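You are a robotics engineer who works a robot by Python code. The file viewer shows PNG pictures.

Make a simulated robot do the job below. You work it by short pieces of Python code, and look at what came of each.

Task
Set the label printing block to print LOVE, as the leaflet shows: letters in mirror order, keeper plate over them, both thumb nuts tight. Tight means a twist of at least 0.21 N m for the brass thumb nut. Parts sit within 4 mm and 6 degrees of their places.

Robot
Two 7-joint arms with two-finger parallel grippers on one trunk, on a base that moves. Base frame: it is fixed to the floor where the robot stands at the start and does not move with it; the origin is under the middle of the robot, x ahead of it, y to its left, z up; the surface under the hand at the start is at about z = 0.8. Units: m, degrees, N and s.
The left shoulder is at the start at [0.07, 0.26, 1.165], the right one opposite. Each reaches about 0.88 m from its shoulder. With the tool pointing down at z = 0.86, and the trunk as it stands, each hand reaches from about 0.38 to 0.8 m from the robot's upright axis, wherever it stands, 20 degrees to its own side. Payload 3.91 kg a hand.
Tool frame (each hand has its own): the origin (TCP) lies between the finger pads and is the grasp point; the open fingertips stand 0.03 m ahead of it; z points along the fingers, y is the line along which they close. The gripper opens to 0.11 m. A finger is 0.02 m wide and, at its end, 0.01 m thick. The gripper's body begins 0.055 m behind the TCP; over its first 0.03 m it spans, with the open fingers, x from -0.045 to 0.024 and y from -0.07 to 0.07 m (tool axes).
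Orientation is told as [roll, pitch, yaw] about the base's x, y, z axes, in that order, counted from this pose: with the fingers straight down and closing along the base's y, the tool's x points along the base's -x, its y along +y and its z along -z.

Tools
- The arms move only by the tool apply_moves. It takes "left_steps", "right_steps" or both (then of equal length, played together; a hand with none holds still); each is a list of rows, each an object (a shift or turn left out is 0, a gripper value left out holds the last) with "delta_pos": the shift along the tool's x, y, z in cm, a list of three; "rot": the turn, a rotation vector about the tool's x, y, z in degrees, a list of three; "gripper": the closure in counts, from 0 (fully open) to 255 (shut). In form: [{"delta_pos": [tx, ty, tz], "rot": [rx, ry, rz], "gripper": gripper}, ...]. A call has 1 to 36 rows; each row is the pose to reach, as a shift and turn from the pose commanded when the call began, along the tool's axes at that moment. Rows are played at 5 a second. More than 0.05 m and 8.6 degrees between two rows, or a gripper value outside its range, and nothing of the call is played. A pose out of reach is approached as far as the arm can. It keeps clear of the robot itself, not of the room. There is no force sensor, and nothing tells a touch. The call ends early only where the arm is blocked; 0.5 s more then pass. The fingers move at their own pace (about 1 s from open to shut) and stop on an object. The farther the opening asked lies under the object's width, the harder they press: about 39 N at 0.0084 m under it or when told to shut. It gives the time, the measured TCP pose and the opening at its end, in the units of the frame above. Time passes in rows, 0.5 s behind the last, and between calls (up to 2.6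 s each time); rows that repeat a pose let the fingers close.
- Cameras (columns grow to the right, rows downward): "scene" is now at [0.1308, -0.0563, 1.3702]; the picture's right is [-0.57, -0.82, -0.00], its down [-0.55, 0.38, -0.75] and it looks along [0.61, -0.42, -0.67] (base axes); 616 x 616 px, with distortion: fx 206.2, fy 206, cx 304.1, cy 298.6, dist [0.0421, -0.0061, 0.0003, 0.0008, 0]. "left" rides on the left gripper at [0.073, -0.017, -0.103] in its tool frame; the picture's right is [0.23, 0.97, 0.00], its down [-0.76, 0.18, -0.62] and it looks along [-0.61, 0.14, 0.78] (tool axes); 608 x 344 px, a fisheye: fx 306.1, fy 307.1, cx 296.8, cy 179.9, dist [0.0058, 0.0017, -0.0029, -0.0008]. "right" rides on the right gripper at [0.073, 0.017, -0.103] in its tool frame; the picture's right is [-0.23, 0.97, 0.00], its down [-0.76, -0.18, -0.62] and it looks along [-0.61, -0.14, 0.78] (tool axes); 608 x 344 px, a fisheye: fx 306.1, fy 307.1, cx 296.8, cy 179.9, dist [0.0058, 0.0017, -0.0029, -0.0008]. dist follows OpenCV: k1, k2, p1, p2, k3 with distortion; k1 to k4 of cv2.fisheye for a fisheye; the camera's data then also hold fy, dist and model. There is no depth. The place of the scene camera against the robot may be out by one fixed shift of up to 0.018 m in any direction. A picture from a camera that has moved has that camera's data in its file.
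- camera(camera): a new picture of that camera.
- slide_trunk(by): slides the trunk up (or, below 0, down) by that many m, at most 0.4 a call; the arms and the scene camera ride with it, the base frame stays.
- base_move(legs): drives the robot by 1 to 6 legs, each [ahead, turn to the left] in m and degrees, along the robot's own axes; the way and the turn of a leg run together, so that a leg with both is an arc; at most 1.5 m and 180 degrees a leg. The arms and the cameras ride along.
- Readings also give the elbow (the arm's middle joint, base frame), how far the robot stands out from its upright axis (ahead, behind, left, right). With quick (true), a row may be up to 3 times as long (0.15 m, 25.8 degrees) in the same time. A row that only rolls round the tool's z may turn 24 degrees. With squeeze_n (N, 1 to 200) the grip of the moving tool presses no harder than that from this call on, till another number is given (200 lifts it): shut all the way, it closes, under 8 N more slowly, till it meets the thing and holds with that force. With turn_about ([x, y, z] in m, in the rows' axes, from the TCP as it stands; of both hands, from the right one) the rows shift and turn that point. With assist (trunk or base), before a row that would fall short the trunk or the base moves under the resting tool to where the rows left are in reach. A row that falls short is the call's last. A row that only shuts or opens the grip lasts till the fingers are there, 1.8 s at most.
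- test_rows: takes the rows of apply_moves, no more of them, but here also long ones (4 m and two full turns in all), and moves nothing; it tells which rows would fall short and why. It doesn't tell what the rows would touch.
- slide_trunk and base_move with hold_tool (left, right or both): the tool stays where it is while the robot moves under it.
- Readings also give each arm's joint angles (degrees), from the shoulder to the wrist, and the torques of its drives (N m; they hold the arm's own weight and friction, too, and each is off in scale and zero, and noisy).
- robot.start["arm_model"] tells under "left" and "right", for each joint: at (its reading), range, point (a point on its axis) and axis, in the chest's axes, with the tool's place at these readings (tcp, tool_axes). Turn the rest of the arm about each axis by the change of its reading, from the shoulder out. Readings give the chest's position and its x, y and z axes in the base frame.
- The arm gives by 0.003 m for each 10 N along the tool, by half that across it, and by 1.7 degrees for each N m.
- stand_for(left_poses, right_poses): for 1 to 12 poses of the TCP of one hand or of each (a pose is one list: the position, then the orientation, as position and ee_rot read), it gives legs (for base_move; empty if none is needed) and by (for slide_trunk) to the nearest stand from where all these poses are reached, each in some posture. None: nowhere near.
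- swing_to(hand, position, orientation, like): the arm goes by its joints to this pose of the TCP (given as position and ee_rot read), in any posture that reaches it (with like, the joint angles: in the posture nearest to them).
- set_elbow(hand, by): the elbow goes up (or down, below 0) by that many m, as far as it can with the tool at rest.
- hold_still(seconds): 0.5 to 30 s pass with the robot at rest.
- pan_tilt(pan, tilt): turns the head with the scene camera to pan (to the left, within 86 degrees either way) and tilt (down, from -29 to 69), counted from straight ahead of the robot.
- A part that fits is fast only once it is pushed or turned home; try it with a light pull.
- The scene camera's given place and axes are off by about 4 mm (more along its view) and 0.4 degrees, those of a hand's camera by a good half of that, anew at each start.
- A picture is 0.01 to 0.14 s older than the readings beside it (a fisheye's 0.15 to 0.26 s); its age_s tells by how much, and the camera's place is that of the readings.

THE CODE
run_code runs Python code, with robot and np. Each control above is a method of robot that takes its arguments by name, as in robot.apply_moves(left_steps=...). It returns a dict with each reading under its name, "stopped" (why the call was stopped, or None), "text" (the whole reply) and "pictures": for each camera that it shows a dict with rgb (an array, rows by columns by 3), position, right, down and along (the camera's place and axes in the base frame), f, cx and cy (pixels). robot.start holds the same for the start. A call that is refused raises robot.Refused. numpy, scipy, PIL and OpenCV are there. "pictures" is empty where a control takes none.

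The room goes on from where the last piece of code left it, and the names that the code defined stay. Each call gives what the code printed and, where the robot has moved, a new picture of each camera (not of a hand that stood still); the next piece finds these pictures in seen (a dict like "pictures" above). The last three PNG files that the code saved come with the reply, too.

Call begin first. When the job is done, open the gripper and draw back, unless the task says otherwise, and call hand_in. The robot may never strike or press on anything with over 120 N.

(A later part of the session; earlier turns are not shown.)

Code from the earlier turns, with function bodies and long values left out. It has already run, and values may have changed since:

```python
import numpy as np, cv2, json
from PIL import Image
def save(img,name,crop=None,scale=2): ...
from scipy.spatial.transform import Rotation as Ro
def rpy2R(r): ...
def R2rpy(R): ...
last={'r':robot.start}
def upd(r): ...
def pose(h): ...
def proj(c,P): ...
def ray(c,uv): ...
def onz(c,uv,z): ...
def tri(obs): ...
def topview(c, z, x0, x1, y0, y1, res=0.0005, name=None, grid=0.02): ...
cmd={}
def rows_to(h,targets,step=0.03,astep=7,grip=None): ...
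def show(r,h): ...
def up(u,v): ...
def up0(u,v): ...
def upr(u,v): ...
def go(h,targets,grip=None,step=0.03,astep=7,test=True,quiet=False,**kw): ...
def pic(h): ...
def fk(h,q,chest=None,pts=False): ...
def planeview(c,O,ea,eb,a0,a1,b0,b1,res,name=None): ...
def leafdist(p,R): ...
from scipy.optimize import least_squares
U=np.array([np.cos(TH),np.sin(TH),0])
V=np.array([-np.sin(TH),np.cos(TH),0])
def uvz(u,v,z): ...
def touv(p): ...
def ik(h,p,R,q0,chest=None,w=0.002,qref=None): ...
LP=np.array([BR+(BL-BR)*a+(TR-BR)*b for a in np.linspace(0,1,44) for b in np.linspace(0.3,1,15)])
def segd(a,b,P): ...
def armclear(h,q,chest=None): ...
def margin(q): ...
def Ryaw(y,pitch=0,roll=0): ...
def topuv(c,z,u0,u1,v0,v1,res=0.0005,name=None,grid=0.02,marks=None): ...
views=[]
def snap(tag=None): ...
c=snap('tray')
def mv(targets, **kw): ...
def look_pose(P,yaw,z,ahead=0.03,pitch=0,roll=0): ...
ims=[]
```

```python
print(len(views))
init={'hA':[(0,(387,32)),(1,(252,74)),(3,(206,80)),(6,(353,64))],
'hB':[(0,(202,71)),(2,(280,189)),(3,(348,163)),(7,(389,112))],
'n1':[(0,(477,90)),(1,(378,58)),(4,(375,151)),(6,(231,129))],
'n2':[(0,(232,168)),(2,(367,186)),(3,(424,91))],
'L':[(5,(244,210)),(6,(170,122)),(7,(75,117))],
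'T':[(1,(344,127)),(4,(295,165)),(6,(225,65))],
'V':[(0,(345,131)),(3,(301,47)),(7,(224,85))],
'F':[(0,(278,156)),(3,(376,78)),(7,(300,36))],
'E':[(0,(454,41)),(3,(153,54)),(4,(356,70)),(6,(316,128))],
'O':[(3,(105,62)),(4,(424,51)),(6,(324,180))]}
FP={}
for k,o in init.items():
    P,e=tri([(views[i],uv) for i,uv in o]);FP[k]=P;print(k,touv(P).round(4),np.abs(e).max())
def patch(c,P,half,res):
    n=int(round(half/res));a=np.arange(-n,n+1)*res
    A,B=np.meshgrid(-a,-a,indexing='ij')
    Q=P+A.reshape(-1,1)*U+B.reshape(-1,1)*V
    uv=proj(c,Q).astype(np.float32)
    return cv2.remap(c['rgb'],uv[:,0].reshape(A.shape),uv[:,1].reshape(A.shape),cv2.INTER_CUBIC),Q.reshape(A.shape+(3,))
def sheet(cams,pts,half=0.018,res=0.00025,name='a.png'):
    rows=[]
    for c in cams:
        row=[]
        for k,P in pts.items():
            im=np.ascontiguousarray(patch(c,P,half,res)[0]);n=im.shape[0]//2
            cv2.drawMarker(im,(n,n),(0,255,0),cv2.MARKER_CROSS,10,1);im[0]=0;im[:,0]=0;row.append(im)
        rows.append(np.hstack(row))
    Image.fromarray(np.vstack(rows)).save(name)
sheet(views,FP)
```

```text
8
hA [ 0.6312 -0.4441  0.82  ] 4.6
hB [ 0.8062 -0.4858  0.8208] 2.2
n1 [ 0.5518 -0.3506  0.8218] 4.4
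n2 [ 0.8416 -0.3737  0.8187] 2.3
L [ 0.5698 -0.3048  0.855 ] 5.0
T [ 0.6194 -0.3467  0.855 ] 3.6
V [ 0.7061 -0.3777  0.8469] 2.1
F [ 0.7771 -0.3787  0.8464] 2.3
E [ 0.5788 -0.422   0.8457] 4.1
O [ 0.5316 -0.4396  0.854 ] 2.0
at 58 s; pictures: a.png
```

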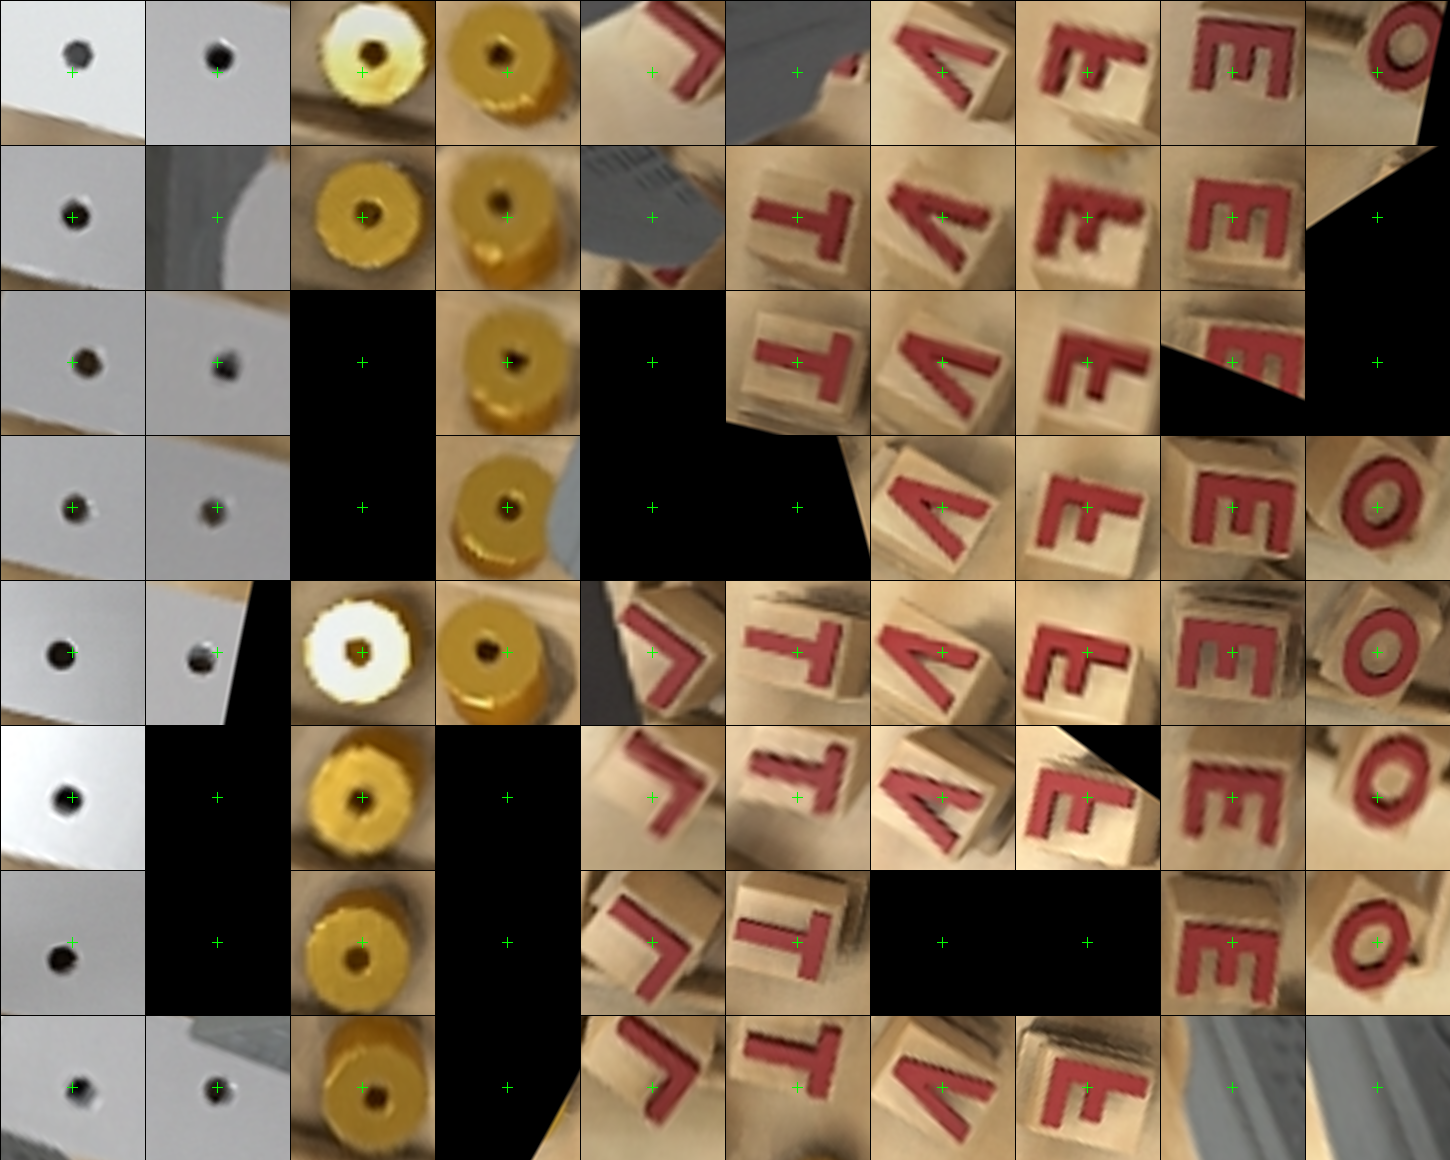

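```python
from scipy import ndimage as ndi
valid=dict(hA=range(8),hB=[0,2,3,4,7],n1=[0,1,4,5,6,7],n2=[0,1,2,3,4],L=[4,5,6,7],T=[1,2,4,5,6,7],V=[0,1,2,3,4,5,7],F=[0,1,2,3,4,5,7],E=[0,1,3,4,5,6],O=[3,4,5,6])
def darkspot(c,P,half=0.009):
    im,Q=patch(c,P,half,0.0002);g=im.astype(float)[...,:2].mean(2)
    gs=ndi.gaussian_filter(g,6);i,j=np.unravel_index(gs.argmin(),gs.shape)
    im,Q=patch(c,Q[i,j],0.007,0.0002);g=im.astype(float)[...,:2].mean(2)
    n=g.shape[0]//2;yy,xx=np.mgrid[:g.shape[0],:g.shape[1]];rr=np.hypot(yy-n,xx-n)*0.0002
    bg=np.median(g[(rr>0.0055)&(rr<0.007)]);lo=g[rr<0.003].min()
    m=(g<bg-(bg-lo)*0.3)&(rr<0.0058);lab,_=ndi.label(m);m=lab==lab[n,n]
    return Q[m].mean(0),2*np.sqrt(m.sum()/np.pi)*0.0002
def redmask(im):
    f=im.astype(float)+1
    return (f[...,1]/f[...,0]<0.56)&(f[...,2]/f[...,1]>0.72)&(f[...,0]>45)
def redspot(c,P,half=0.024):
    im,Q=patch(c,P,half,0.00025);m=redmask(im);lab,n=ndi.label(m)
    k=1+np.argmax(ndi.sum(m,lab,range(1,n+1)));m=lab==k
    return Q[m].mean(0),m.sum()*0.0625
OBS=[]
for k,ids in valid.items():
    o=[]
    for i in ids:
        P,sz=(darkspot if len(k)==2 else redspot)(views[i],FP[k])
        OBS.append((i,k,proj(views[i],P)[0]));o.append(round(sz,4 if len(k)==2 else 0))
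    print(k,o)
CM=np.zeros(6)
def fixcam(c,m=None,e=None):
    m=CM if m is None else m
    A=np.stack([c['right'],c['down'],c['along']],1)
    pos=c['position']+A@m[:3];A2=A@Ro.from_rotvec(m[3:6]).as_matrix()
    if e is not None:
        pos=pos+e[:3];A2=Ro.from_rotvec(e[3:]).as_matrix()@A2
    d=dict(c);d.update(position=pos,right=A2[:,0],down=A2[:,1],along=A2[:,2]);return d
def BA(OBS,FP,sp=0.0004,sr=0.06,fixm=False):
    keys=sorted({o[1] for o in OBS});ids=sorted({o[0] for o in OBS})
    x0=np.r_[CM,np.concatenate([FP[k] for k in keys]),np.zeros(6*len(ids))]
    def un(x): return x[:6],dict(zip(keys,x[6:6+3*len(keys)].reshape(-1,3))),dict(zip(ids,x[6+3*len(keys):].reshape(-1,6)))
    def f(x):
        m,P,E=un(x);C={i:fixcam(views[i],m,E[i]) for i in ids}
        r=[(proj(C[i],P[k])[0]-uv)/(0.3 if len(k)>=2 else 0.5) for i,k,uv in OBS]
        pr=[np.r_[e[:3]/sp,e[3:]/np.radians(sr)] for e in E.values()]
        pm=(m-CM)/1e-6 if fixm else np.r_[m[:3]/0.003,m[3:]/np.radians(0.3)]
        return np.concatenate(r+pr+[pm])
    s=least_squares(f,x0,x_scale=1e-3,loss='soft_l1',f_scale=2)
    m,P,E=un(s.x);cov=np.linalg.inv(s.jac.T@s.jac)
    print('chi rms',np.sqrt(np.mean(s.fun[:2*len(OBS)]**2)).round(2),'mount mm',(m[:3]*1e3).round(2),'deg',np.degrees(m[3:]).round(3),'sd',(np.sqrt(np.diag(cov))[:6]*[1e3,1e3,1e3,57,57,57]).round(2))
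    for i in ids: print(' view',i,(E[i][:3]*1e3).round(2),np.degrees(E[i][3:]).round(2))
    for j,k in enumerate(keys): print(' ',k,touv(P[k]).round(4),(np.sqrt(np.diag(cov))[6+3*j:9+3*j]*1e3).round(2))
    return m,P,E
m,P,E=BA(OBS,FP)
```

```text
hA [np.float64(0.0075), np.float64(0.0072), np.float64(0.0073), np.float64(0.007), np.float64(0.0074), np.float64(0.0076), np.float64(0.0072), np.float64(0.0068)]
hB [np.float64(0.0071), np.float64(0.0071), np.float64(0.007), np.float64(0.016), np.float64(0.0067)]
n1 [np.float64(0.0074), np.float64(0.0069), np.float64(0.0072), np.float64(0.0073), np.float64(0.007), np.float64(0.0063)]
n2 [np.float64(0.0065), np.float64(0.0066), np.float64(0.0059), np.float64(0.0062), np.float64(0.0062)]
L [np.float64(163.0), np.float64(137.0), np.float64(155.0), np.float64(156.0)]
T [np.float64(152.0), np.float64(161.0), np.float64(148.0), np.float64(145.0), np.float64(156.0), np.float64(162.0)]
V [np.float64(161.0), np.float64(167.0), np.float64(168.0), np.float64(185.0), np.float64(178.0), np.float64(177.0), np.float64(187.0)]
F [np.float64(186.0), np.float64(182.0), np.float64(180.0), np.float64(203.0), np.float64(192.0), np.float64(208.0), np.float64(212.0)]
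E [np.float64(265.0), np.float64(273.0), np.float64(259.0), np.float64(268.0), np.float64(248.0), np.float64(277.0)]
O [np.float64(199.0), np.float64(219.0), np.float64(190.0), np.float64(204.0)]
chi rms 4.48 mount mm [ 1.19 -2.34 -4.15] deg [0.006 0.056 0.358] sd [0.53 1.47 2.11 0.11 0.12 0.16]
 view 0 [-0.32  0.09  0.3 ] [ 0.03  0.03 -0.02]
 view 1 [-0.18 -0.07 -0.22] [-0.01  0.03  0.01]
 view 2 [0.16 0.21 0.16] [ 0.03 -0.04 -0.02]
 view 3 [-0.35 -1.    0.07] [-0.09  0.05 -0.02]
 view 4 [0.22 0.16 0.19] [-0.   -0.02  0.06]
 view 5 [0.1  0.18 0.13] [ 0.03  0.   -0.02]
 view 6 [ 0.02 -0.42 -0.15] [-0.03 -0.01  0.05]
 view 7 [ 0.34  0.53 -0.58] [ 0.04 -0.06 -0.02]
  E [ 0.5764 -0.4239  0.8401] [0.44 0.42 2.35]
  F [ 0.7807 -0.3764  0.8402] [0.52 0.48 2.33]
  L [ 0.5648 -0.3005  0.8403] [0.69 0.81 2.44]
  O [ 0.5236 -0.4437  0.8401] [0.86 0.59 2.53]
  T [ 0.6196 -0.3443  0.8404] [0.39 0.44 2.34]
  V [ 0.7066 -0.3746  0.8403] [0.33 0.34 2.32]
  hA [ 0.6293 -0.4453  0.8129] [0.28 0.29 2.31]
  hB [ 0.8097 -0.489   0.8112] [0.62 0.7  2.43]
  n1 [ 0.5483 -0.3497  0.816 ] [0.54 0.56 2.35]
  n2 [ 0.8447 -0.3723  0.8154] [0.85 0.66 2.43]
at 58 s; pictures: none, as the robot has not moved
```

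```python
OBS=[o for o in OBS if not(o[0]==4 and o[1]=='hB')]
m,P,E=BA(OBS,FP)
CM=m;FP.update(P)
ims=[]
r=mv([(uvz(0.70,-0.40,0.98),Ryaw(150))])
for Pp,yaw,z,pi,ro in[((0.60,-0.38,0.83),160,0.90,35,0),((0.62,-0.38,0.83),140,0.93,0,30)]:
    p,R=look_pose(uvz(*Pp),yaw,z,pitch=pi,roll=ro)
    print(touv(p).round(3), 'lowest', min((p+R@np.array([x,y,0.03]))[2] for x in(-.01,.01) for y in(-.065,.065)).round(3))
```

```text
chi rms 0.31 mount mm [ 1.07 -3.   -4.09] deg [-0.115  0.073  0.399] sd [0.52 1.47 2.11 0.11 0.12 0.16]
 view 0 [-0.26  0.12  0.31] [0.03 0.02 0.01]
 view 1 [-0.16 -0.08 -0.27] [-0.01  0.04  0.01]
 view 2 [0.14 0.24 0.16] [ 0.03 -0.04 -0.  ]
 view 3 [-0.35 -0.91  0.19] [-0.1   0.05 -0.01]
 view 4 [0.15 0.12 0.12] [ 0.01 -0.01  0.  ]
 view 5 [0.14 0.18 0.08] [ 0.03 -0.01 -0.02]
 view 6 [ 0.03 -0.41 -0.13] [-0.03 -0.01  0.05]
 view 7 [ 0.29  0.47 -0.54] [ 0.04 -0.06 -0.03]
  E [ 0.5764 -0.4239  0.8399] [0.44 0.42 2.35]
  F [ 0.7807 -0.3765  0.8401] [0.51 0.48 2.34]
  L [ 0.5649 -0.3004  0.8402] [0.69 0.8  2.44]
  O [ 0.5237 -0.4436  0.84  ] [0.85 0.59 2.53]
  T [ 0.6196 -0.3443  0.8402] [0.39 0.44 2.34]
  V [ 0.7066 -0.3746  0.8401] [0.33 0.34 2.33]
  hA [ 0.6293 -0.4452  0.8129] [0.28 0.29 2.32]
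  hB [ 0.8094 -0.4882  0.8127] [0.61 0.63 2.37]
  n1 [ 0.5484 -0.3497  0.816 ] [0.54 0.56 2.35]
  n2 [ 0.8447 -0.3724  0.8155] [0.84 0.66 2.42]
right t 60.6 pos [0.5774, -0.562, 0.981] rot [-0.2, 0.4, 149.7] gap 0.11 stopped None
   q [15.0, 139.8, -110.1, 107.4, -1.6, 30.0, -27.8] tau [-5.7, 18.76, -0.14, -4.45, -0.08, -0.13, 0.02]
[ 0.557 -0.373  0.877] lowest 0.846
[ 0.657 -0.333  0.935] lowest 0.877
at 61 s; pictures: scene, right
```

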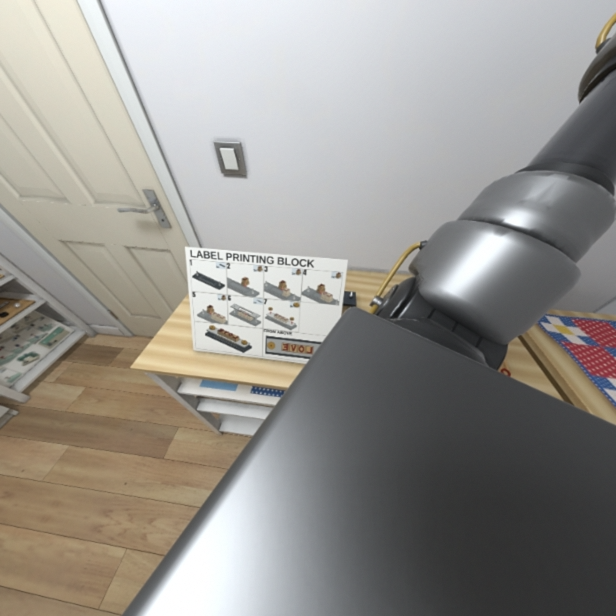

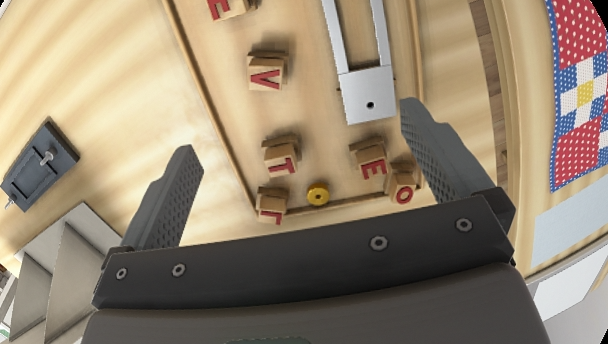

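```python
ims=[];n0=len(views)
for Pp,yaw,z,pi,ro in[((0.66,-0.38,0.83),160,0.96,32,0),((0.68,-0.38,0.83),150,0.97,0,30),((0.68,-0.38,0.83),150,0.97,0,-30),((0.68,-0.40,0.83),160,0.95,-22,0)]:
    p,R=look_pose(uvz(*Pp),yaw,z,pitch=pi,roll=ro)
    print(touv(p).round(3), 'lowest', min((p+R@np.array([x,y,0.03]))[2] for x in(-.01,.01) for y in(-.065,.065)).round(3),'wrist',touv(p-R[:,2]*0.19).round(3))
    r=mv([(p,R)])
    if r is None: continue
    ims.append(snap('tray')['rgb'])
sheet([fixcam(c) for c in views[n0:]],FP)
Image.fromarray(np.vstack(ims)).save('b.png')
```

```text
[ 0.608 -0.377  0.937] lowest 0.906 wrist [ 0.508 -0.368  1.098]
right t 62.2 pos [0.4916, -0.5188, 0.937] rot [0.5, 31.9, 160.4] gap 0.11 stopped None
   q [34.0, 144.8, -145.4, 135.3, 33.9, -15.4, -69.7] tau [-10.79, 11.07, 0.12, -0.94, 0.87, -0.14, 0.07]
[ 0.73  -0.314  0.975] lowest 0.917 wrist [ 0.755 -0.222  1.14 ]
right t 64.5 pos [0.6304, -0.4892, 0.975] rot [30.0, 0.1, 149.7] gap 0.11 stopped None
   q [-34.8, 141.4, -77.9, 116.1, -3.4, 19.2, -2.1] tau [5.53, 15.73, -4.62, -2.98, -1.16, -0.04, 0.01]
[ 0.692 -0.491  0.992] lowest 0.934 wrist [ 0.667 -0.582  1.157]
right t 67.5 pos [0.5446, -0.6462, 0.9922] rot [-30.0, -0.1, 149.5] gap 0.11 stopped None
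   q [47.9, 139.3, -138.5, 74.2, 28.8, 66.1, -20.5] tau [-14.19, 13.29, 1.78, -5.14, 0.6, 0.05, 0.01]
[ 0.782 -0.417  0.985] lowest 0.953 wrist [ 0.853 -0.424  1.161]
right t 69.7 pos [0.6502, -0.6029, 0.9863] rot [-0.3, -22.0, 160.4] gap 0.11 stopped None
   q [-3.3, 119.3, -110.4, 69.6, 23.6, 69.0, -15.6] tau [-1.96, 25.67, -3.0, -5.3, -0.1, 0.22, 0.0]
at 70 s; pictures: scene, right, a.png, b.png
```

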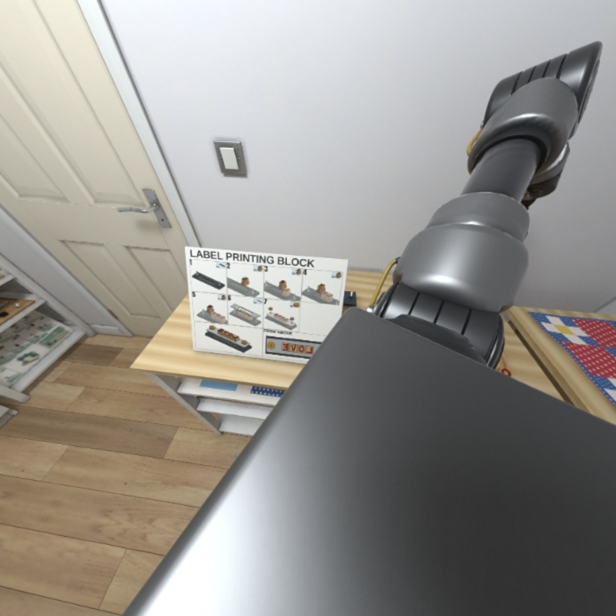

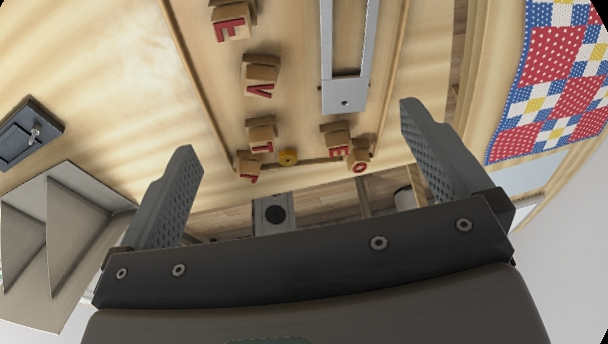

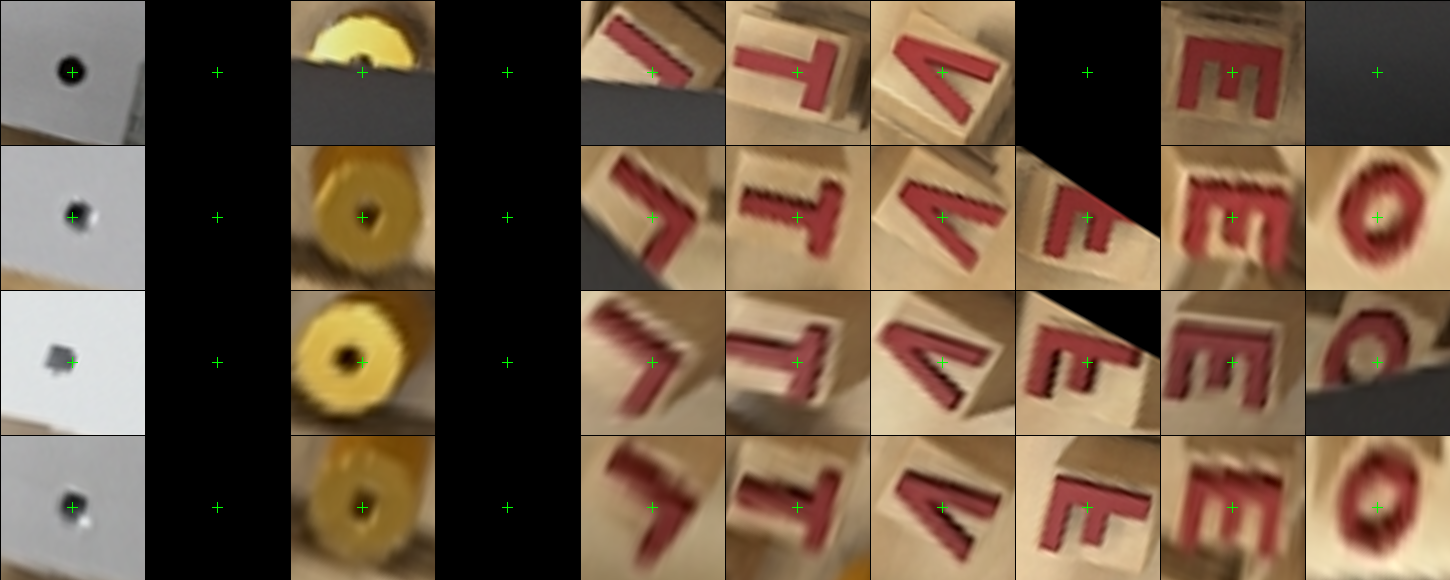

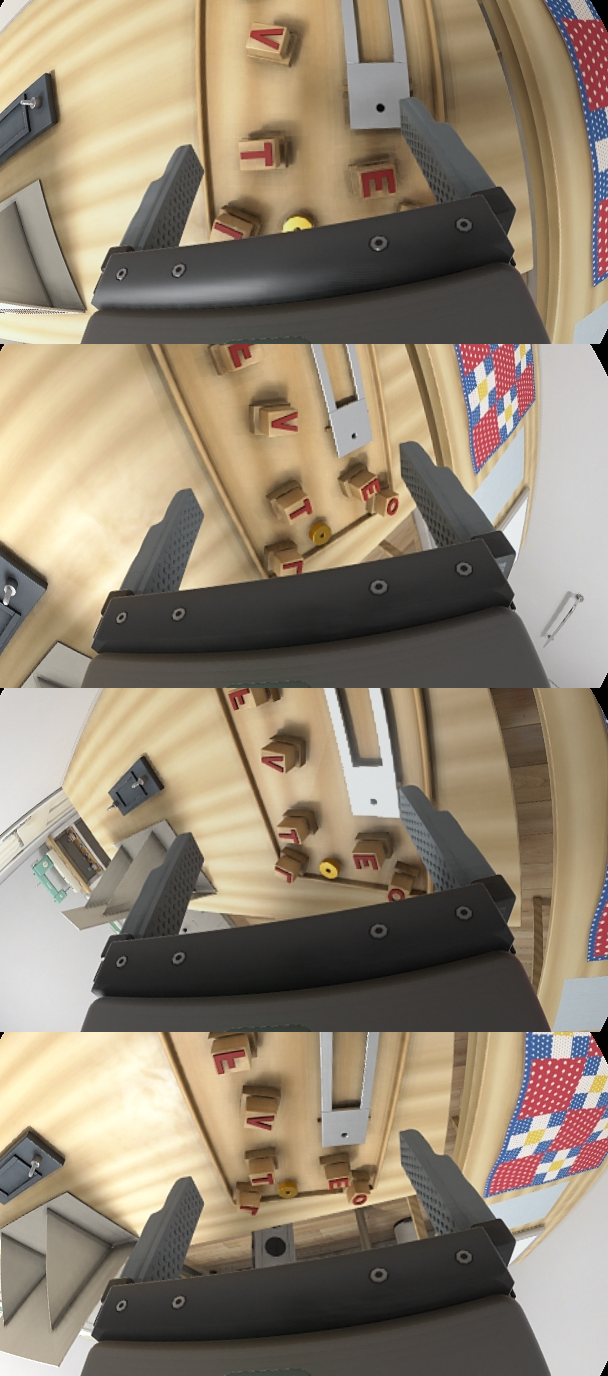

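```python
v2={8:['hA','T','V','E'],9:['hA','n1','T','V','E','O'],10:['hA','n1','V','F','E'],11:['hA','n1','T','V','F','E','O']}
for i,ks in v2.items():
    c=fixcam(views[i])
    for k in ks:
        P,sz=(darkspot if len(k)==2 else redspot)(c,FP[k])
        OBS.append((i,k,proj(c,P)[0]))
m,P,E=BA(OBS,FP)
CM=m;FP.update(P)
c=fixcam(views[-1]);print('cam in tool',c['R'].T@(c['position']-c['tcp']))
r=mv([(uvz(0.72,-0.36,0.99),Ryaw(110)),(uvz(0.76,-0.22,0.97),Ryaw(75.4))])
```

```text
chi rms 0.34 mount mm [ 1.01 -1.77 -6.69] deg [-0.204  0.09   0.447] sd [0.45 0.66 1.11 0.09 0.1  0.13]
 view 0 [-0.13  0.09  0.3 ] [ 0.02  0.01 -0.  ]
 view 1 [-0.17 -0.04 -0.28] [-0.01  0.05  0.  ]
 view 2 [0.12 0.25 0.13] [ 0.03 -0.03 -0.01]
 view 3 [-0.33 -0.9   0.2 ] [-0.09  0.05 -0.01]
 view 4 [ 0.19 -0.08  0.15] [-0.01 -0.02 -0.  ]
 view 5 [0.21 0.28 0.02] [ 0.03 -0.03 -0.02]
 view 6 [-0.01 -0.21 -0.14] [-0.01 -0.01  0.04]
 view 7 [ 0.36  0.47 -0.59] [ 0.05 -0.07 -0.04]
 view 8 [ 0.54 -0.19  0.08] [-0.02 -0.05  0.01]
 view 9 [-0.15  0.29  0.04] [ 0.03  0.02 -0.02]
 view 10 [-0.58 -0.43 -0.27] [-0.07  0.04  0.05]
 view 11 [-0.05  0.22  0.24] [ 0.03  0.03 -0.01]
  E [ 0.5762 -0.4238  0.8424] [0.41 0.33 0.75]
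  F [ 0.781  -0.3764  0.8426] [0.44 0.4  0.7 ]
  L [ 0.5648 -0.2999  0.8425] [0.62 0.74 1.04]
  O [ 0.5231 -0.4436  0.8419] [0.77 0.48 0.96]
  T [ 0.6196 -0.344   0.8425] [0.33 0.36 0.73]
  V [ 0.7068 -0.3745  0.8425] [0.27 0.27 0.68]
  hA [ 0.6292 -0.4452  0.8151] [0.27 0.25 0.66]
  hB [ 0.8097 -0.4883  0.8152] [0.55 0.59 0.85]
  n1 [ 0.5482 -0.3493  0.8183] [0.48 0.46 0.72]
  n2 [ 0.8451 -0.3723  0.818 ] [0.79 0.55 0.95]
cam in tool [ 0.07752705  0.02040658 -0.10689725]
right t 73.2 pos [0.6803, -0.4046, 0.9711] rot [0.5, -0.1, 75.2] gap 0.11 stopped None
   q [-8.8, 140.3, -78.9, 115.9, 1.6, 23.9, 71.8] tau [3.33, 18.55, -0.96, -4.01, 0.02, 0.07, 0.02]
at 73 s; pictures: scene, right
```

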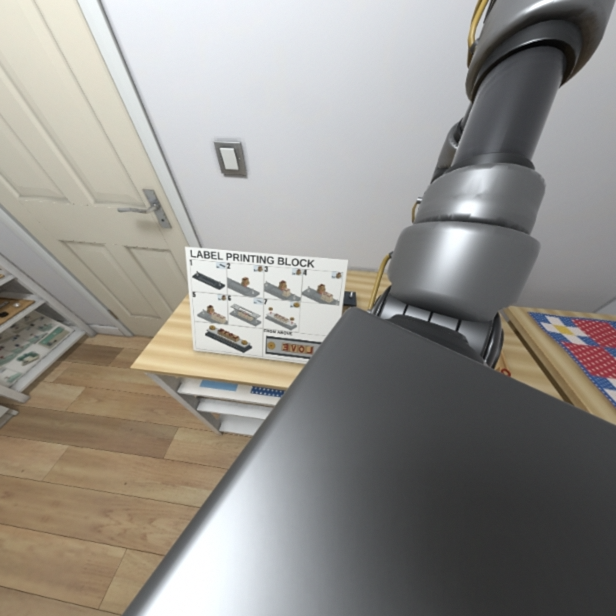

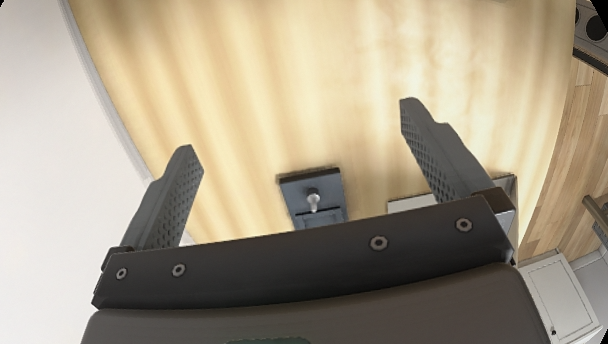

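```python
c=snap('blk');cf=fixcam(c)
im=np.array(Image.fromarray(c['rgb']).resize((608*4,344*4),Image.LANCZOS))
for cam,col in((c,(255,0,0)),(cf,(0,255,0))):
    for x in(-.01,.01):
        for y in(-.065,-.055,.055,.065):
            uv=proj(cam,c['tcp']+c['R']@np.array([x,y,0.03]))[0];cv2.circle(im,tuple(int(round(t)) for t in (uv+0.5)*4-0.5),3,col,-1)
Image.fromarray(im[300:900,500:2000]).save('a.png')
def clr():
    q=np.array(last['r']['right_joint angles']);p,R,P=fk('right',q,None,True)
    cam=p+R@np.array([0.08,0.02,-0.11])
    print('   leaflet clearance of axes: upper %.3f fore %.3f wrist %.3f hand %.3f cam %.3f'%(segd(P[1],P[3],LP),segd(P[3],P[4],LP),segd(P[4],P[5],LP),segd(P[5],p,LP),np.linalg.norm(LP-cam,axis=1).min()),'elbow',touv(P[3]).round(3),'j5',touv(P[4]).round(3))
clr()
r=mv([(uvz(0.78,-0.10,0.95),Ryaw(75.4))]);clr()
c=snap('blk')
topuv(fixcam(c),0.812,0.66,0.86,-0.14,0.16,0.00022,'b.png');
```

```text
leaflet clearance of axes: upper 0.293 fore 0.262 wrist 0.244 hand 0.224 cam 0.291 elbow [ 0.619 -0.165  1.432] j5 [ 0.732 -0.209  1.232]
right t 75.2 pos [0.7282, -0.2914, 0.9503] rot [-0.1, 0.1, 75.5] gap 0.11 stopped None
   q [-15.2, 138.3, -53.2, 116.5, -10.8, 20.1, 85.7] tau [6.65, 16.6, 1.15, -3.24, 0.03, -0.08, 0.06]
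   leaflet clearance of axes: upper 0.280 fore 0.191 wrist 0.164 hand 0.147 cam 0.189 elbow [ 0.643 -0.131  1.415] j5 [ 0.753 -0.096  1.212]
at 76 s; pictures: scene, right, a.png, b.png
```

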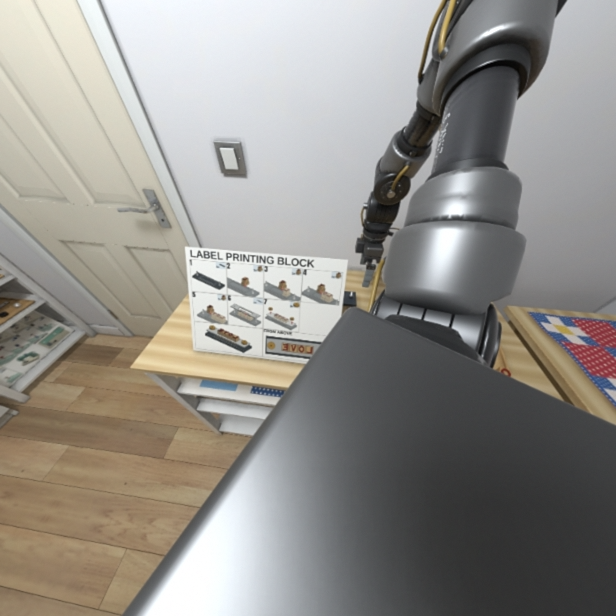

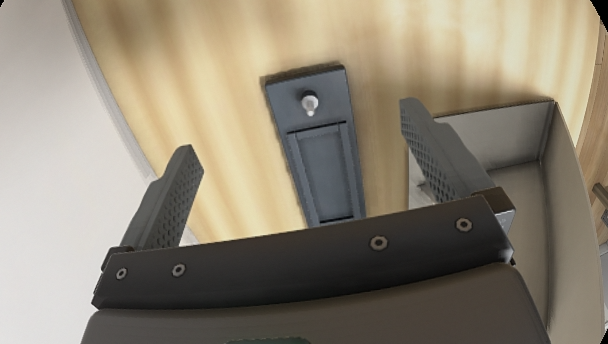

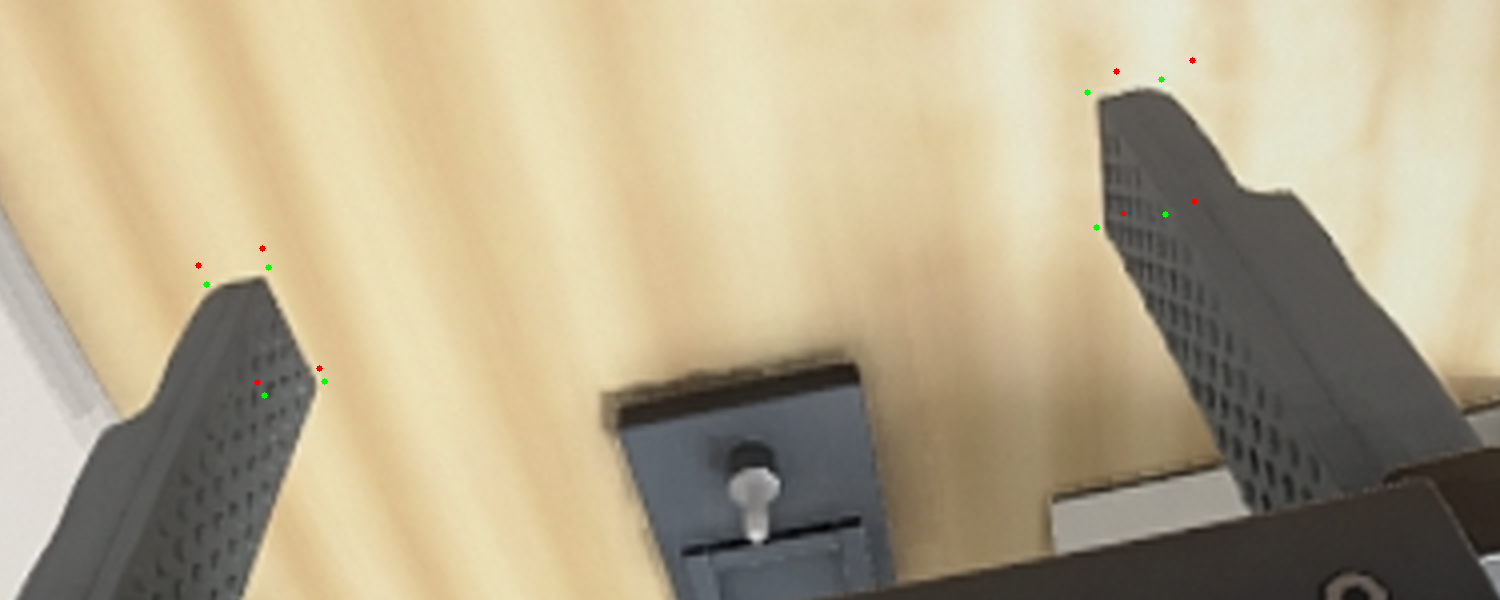

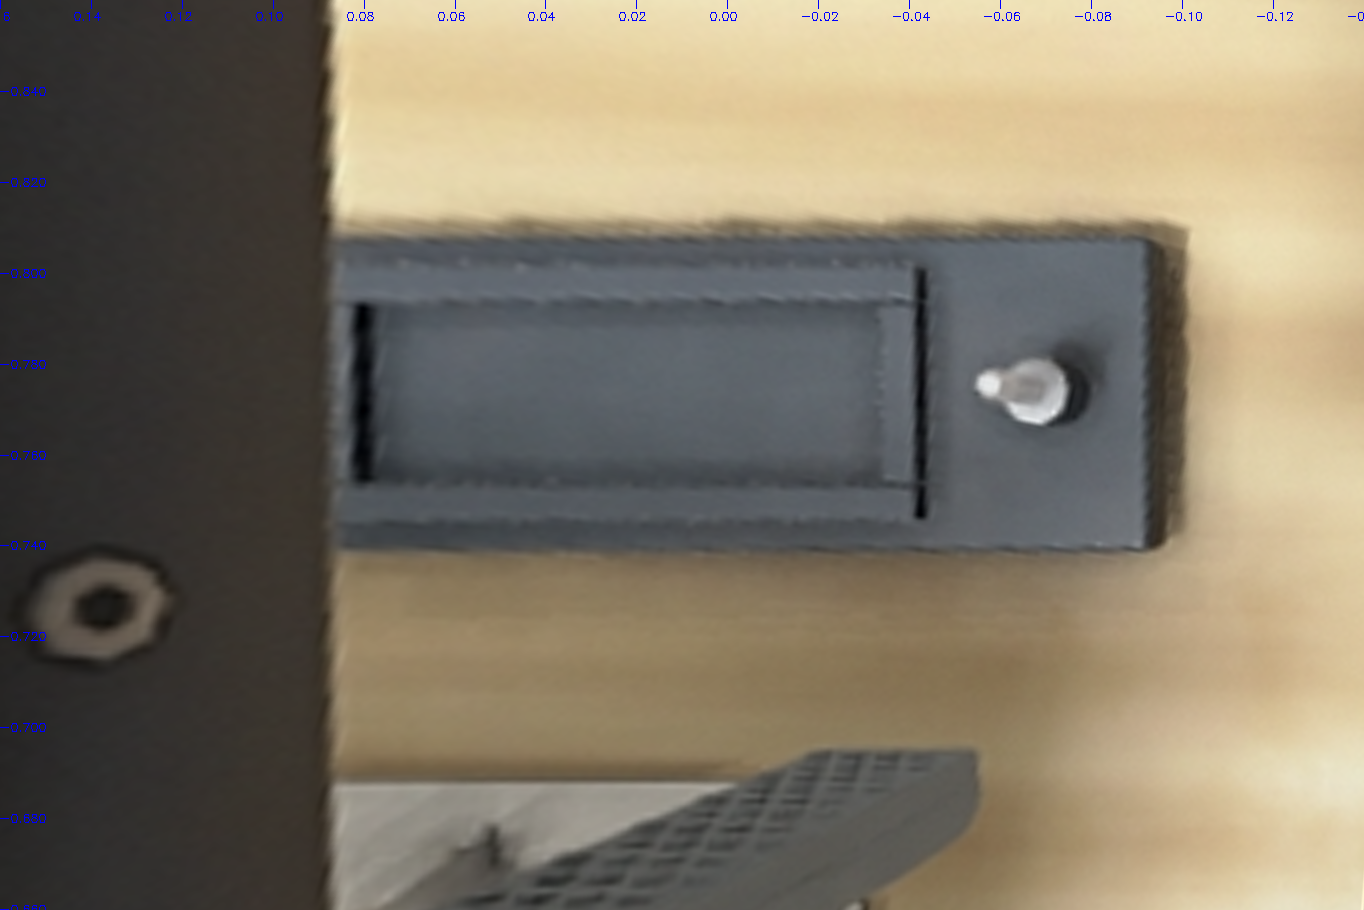

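```python
ims=[];nb=len(views)-2
for u,v,z,yaw in[(0.785,-0.03,0.92,75.4),(0.785,0.04,0.92,75.4)]:
    r=mv([(uvz(u,v,z),Ryaw(yaw))]);clr()
    ims.append(snap('blk')['rgb'])
Image.fromarray(np.vstack(ims)).resize((1216,1376),Image.LANCZOS).save('a.png')
save(pic('scene')['rgb'],'b.png',(250,100,450,350),4)
```

```text
right t 77.0 pos [0.7544, -0.2275, 0.9195] rot [0.0, 0.1, 75.1] gap 0.11 stopped None
   q [-23.6, 134.4, -36.5, 113.5, -17.8, 17.6, 93.4] tau [10.25, 15.57, 1.49, -2.65, -0.01, -0.04, -0.02]
   leaflet clearance of axes: upper 0.260 fore 0.160 wrist 0.140 hand 0.133 cam 0.147 elbow [ 0.67  -0.105  1.384] j5 [ 0.763 -0.03   1.183]
right t 78.5 pos [0.7679, -0.1607, 0.9203] rot [0.2, 0.2, 75.3] gap 0.11 stopped None
   q [-30.0, 133.9, -20.5, 110.8, -25.8, 18.6, 99.3] tau [12.68, 14.28, 2.34, -2.89, 0.03, -0.1, -0.02]
   leaflet clearance of axes: upper 0.248 fore 0.156 wrist 0.136 hand 0.129 cam 0.117 elbow [ 0.681 -0.077  1.37 ] j5 [0.76  0.037 1.181]
at 79 s; pictures: scene, right, a.png, b.png
```

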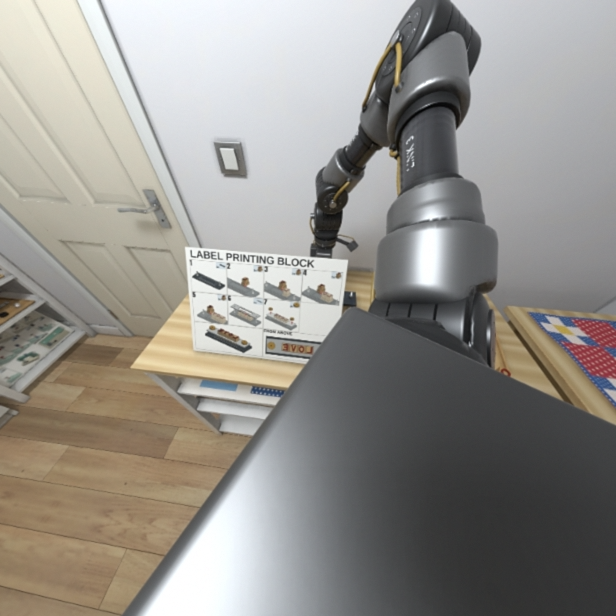

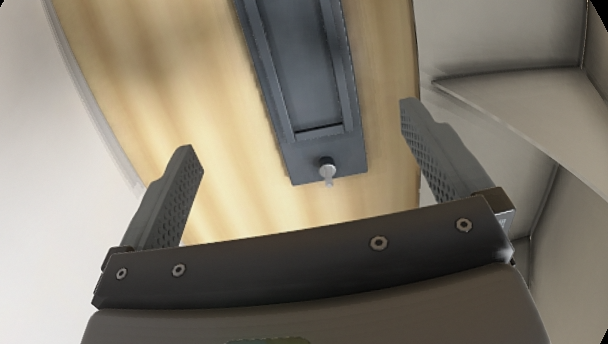

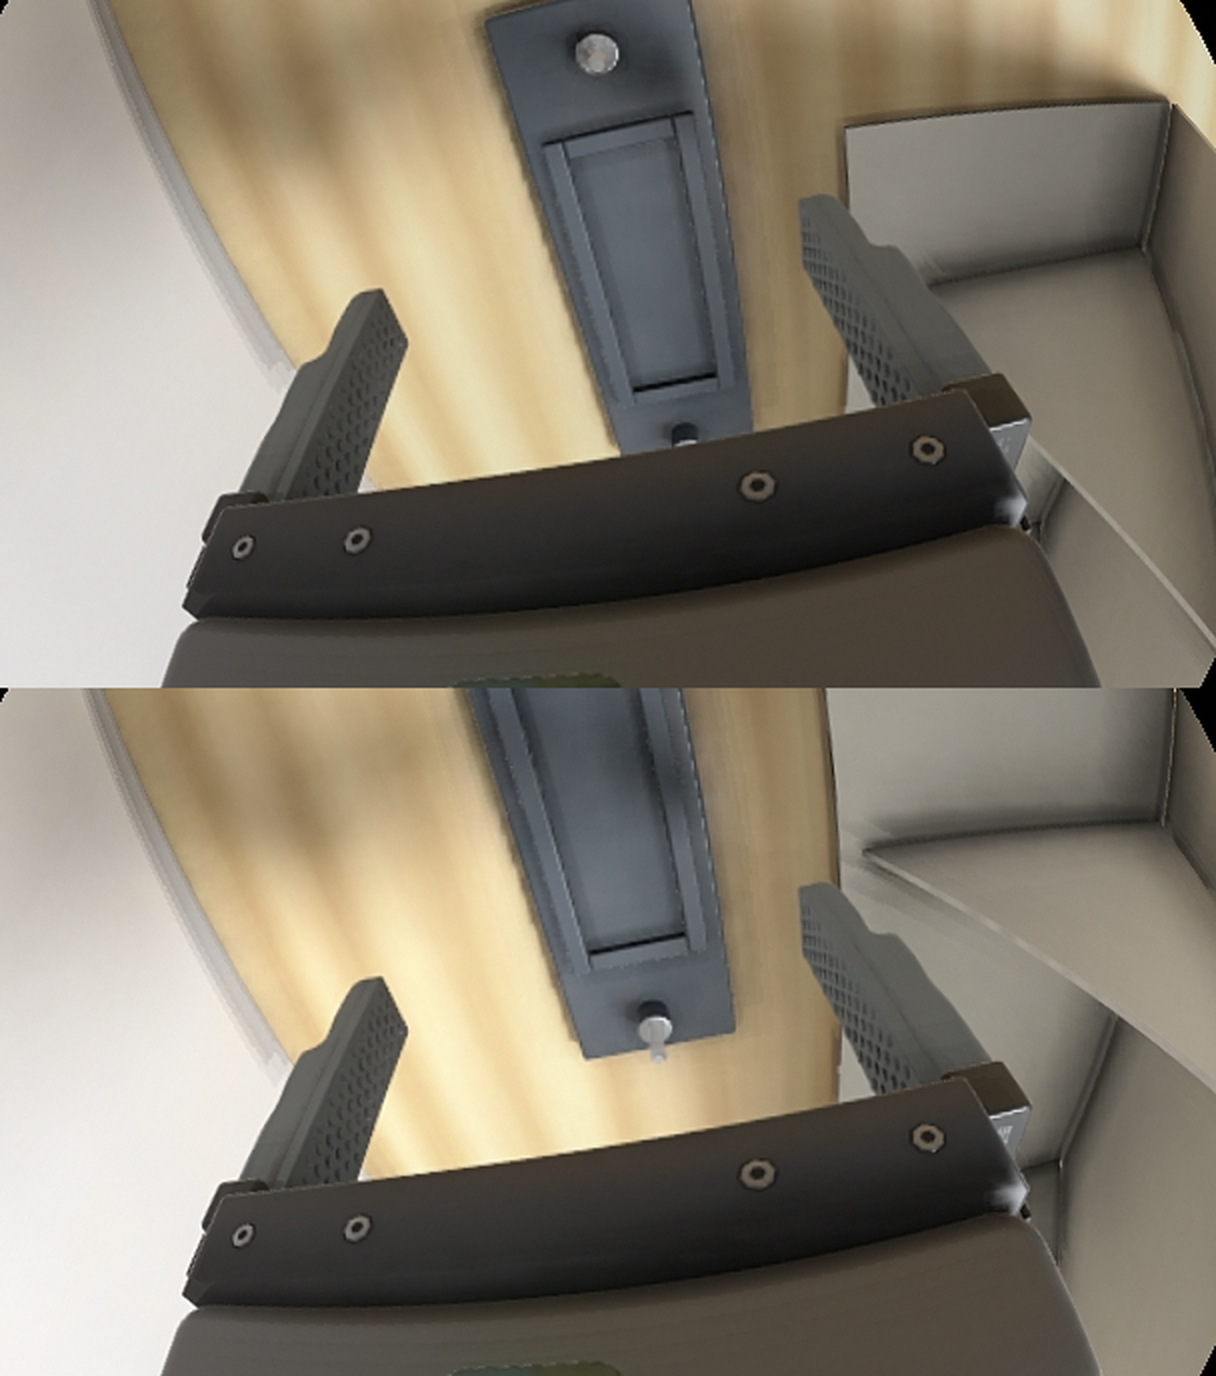

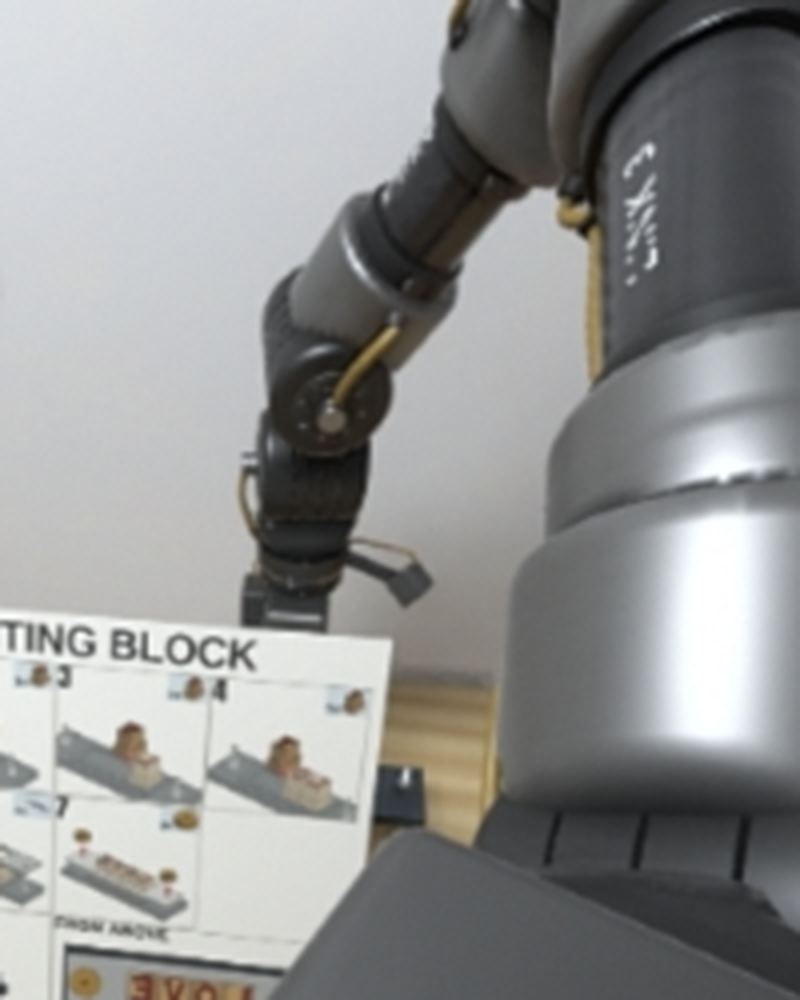

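```python
c=fixcam(views[-1])
print('table back edge',touv(onz(c,[(100,150),(55,5),(137,185)],0.8)).round(3))
print('gusset',touv(onz(c,[(433,81),(587,68)],0.803)).round(3))
ims=[]
r=mv([(uvz(0.78,0.04,0.92),Ryaw(165.4))]);clr()
ims.append(snap('blk')['rgb'])
r=mv([(uvz(0.78,0.06,0.92),Ryaw(255.4))]);clr()
ims.append(snap('blk')['rgb'])
r=mv([(uvz(0.78,-0.0,0.92),Ryaw(255.4))]);clr()
ims.append(snap('blk')['rgb'])
Image.fromarray(np.vstack(ims)).resize((912,1548),Image.LANCZOS).save('a.png')
```

```text
table back edge [[ 0.987  0.051  0.8  ]
 [ 0.957 -0.094  0.8  ]
 [ 0.969  0.102  0.8  ]]
gusset [[0.673 0.06  0.803]
 [0.485 0.062 0.803]]
right t 82.0 pos [0.7655, -0.1588, 0.9203] rot [0.2, 0.0, 165.8] gap 0.11 stopped None
   q [-29.5, 134.3, -20.7, 111.4, -25.6, 18.4, 9.2] tau [12.47, 13.87, 2.14, -2.65, -0.08, -0.12, 0.06]
   leaflet clearance of axes: upper 0.250 fore 0.157 wrist 0.134 hand 0.127 cam 0.210 elbow [ 0.679 -0.078  1.373] j5 [0.757 0.036 1.184]
right t 85.6 pos [0.77, -0.1367, 0.9204] rot [0.0, 0.1, -104.5] gap 0.11 stopped None
   q [-31.8, 133.7, -15.4, 110.1, -28.5, 18.8, -79.1] tau [13.43, 14.02, 3.08, -2.69, -0.03, 0.03, 0.07]
   leaflet clearance of axes: upper 0.246 fore 0.155 wrist 0.132 hand 0.125 cam 0.149 elbow [ 0.683 -0.071  1.367] j5 [0.755 0.055 1.184]
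right t 87.2 pos [0.755, -0.1974, 0.9188] rot [-0.1, 0.2, -104.6] gap 0.11 stopped None
   q [-22.2, 130.1, -26.8, 113.6, -28.6, 16.5, -85.8] tau [10.59, 16.58, 2.61, -2.64, -0.12, -0.1, 0.09]
   leaflet clearance of axes: upper 0.256 fore 0.157 wrist 0.133 hand 0.125 cam 0.150 elbow [ 0.679 -0.121  1.371] j5 [ 0.758 -0.003  1.184]
at 88 s; pictures: scene, right, a.png
```

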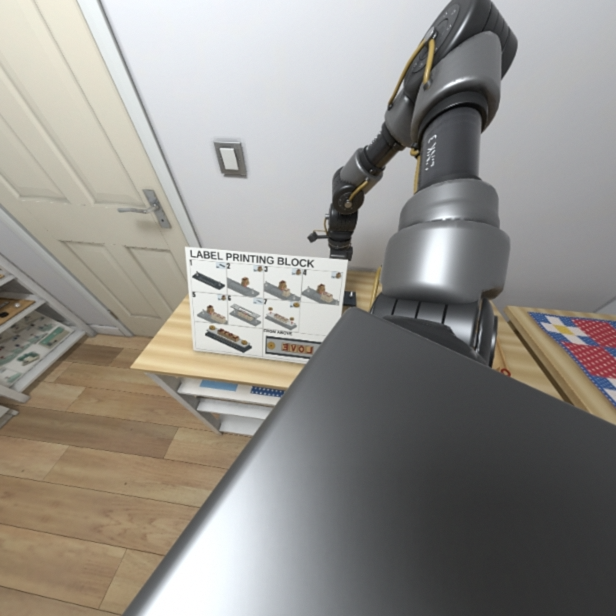

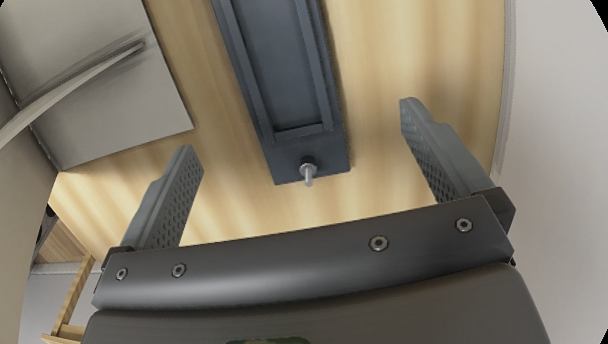

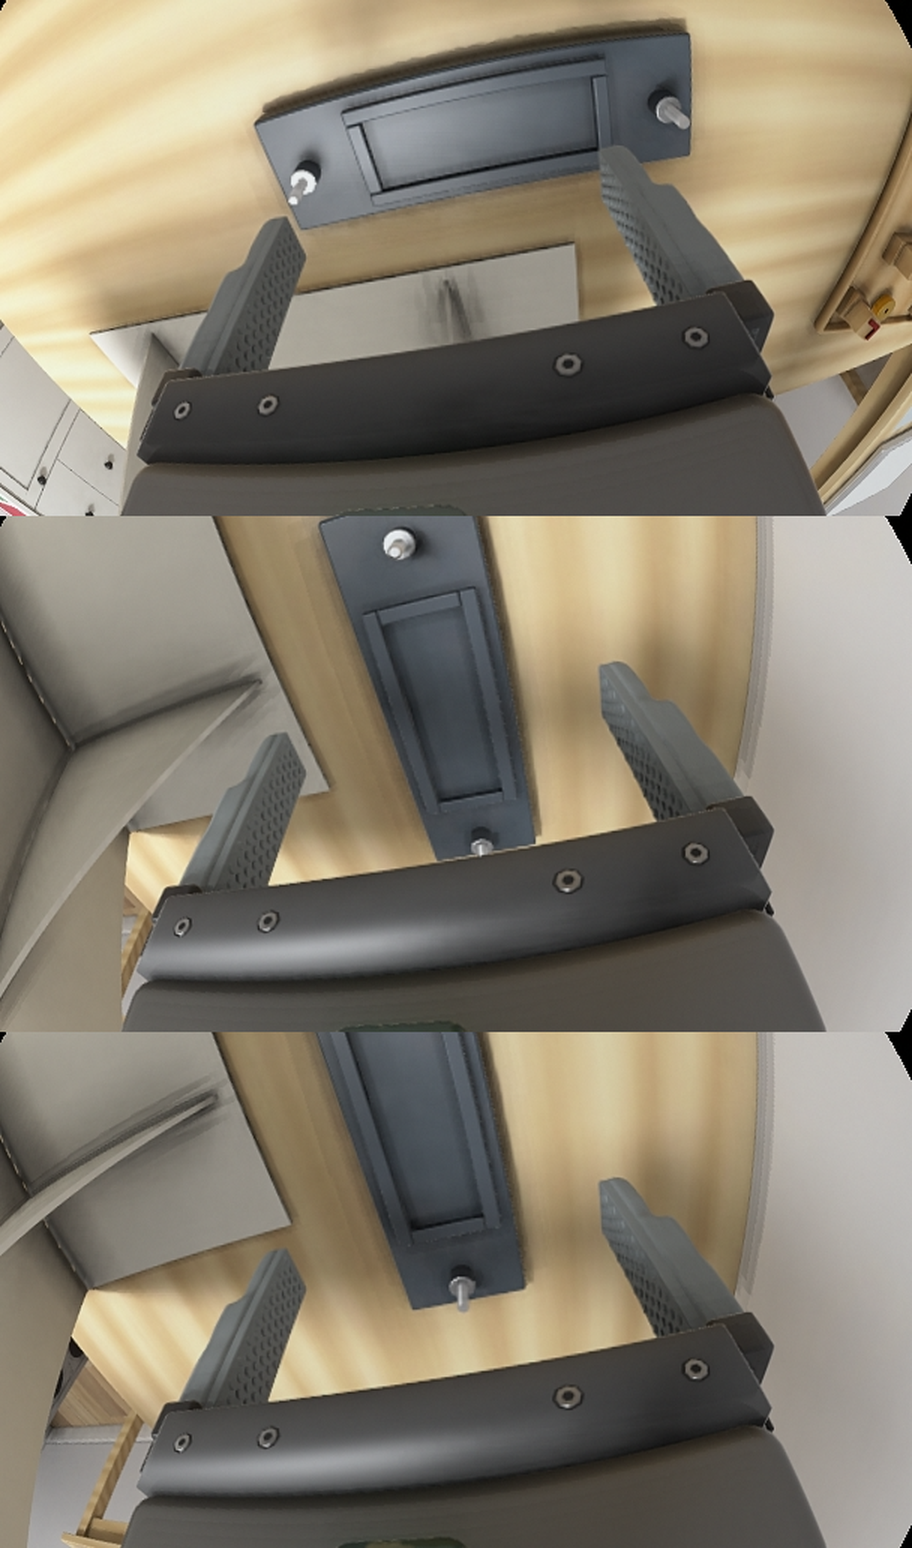

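```python
print(nb,len(views))
BV=[fixcam(v) for v in views[nb+1:]]
def enh(im,g=2.0): return np.clip((im.astype(float)-20)*g,0,255).astype(np.uint8)
ims=[enh(topuv(c,0.817,0.735,0.815,-0.105,0.145,0.0003,None,0.02),1.8) for c in BV]
Image.fromarray(np.vstack([np.hstack(ims[0:2]),np.hstack(ims[2:4]),np.hstack(ims[4:6])])).save('a.png')
```

```text
12 19
at 88 s; pictures: a.png
```

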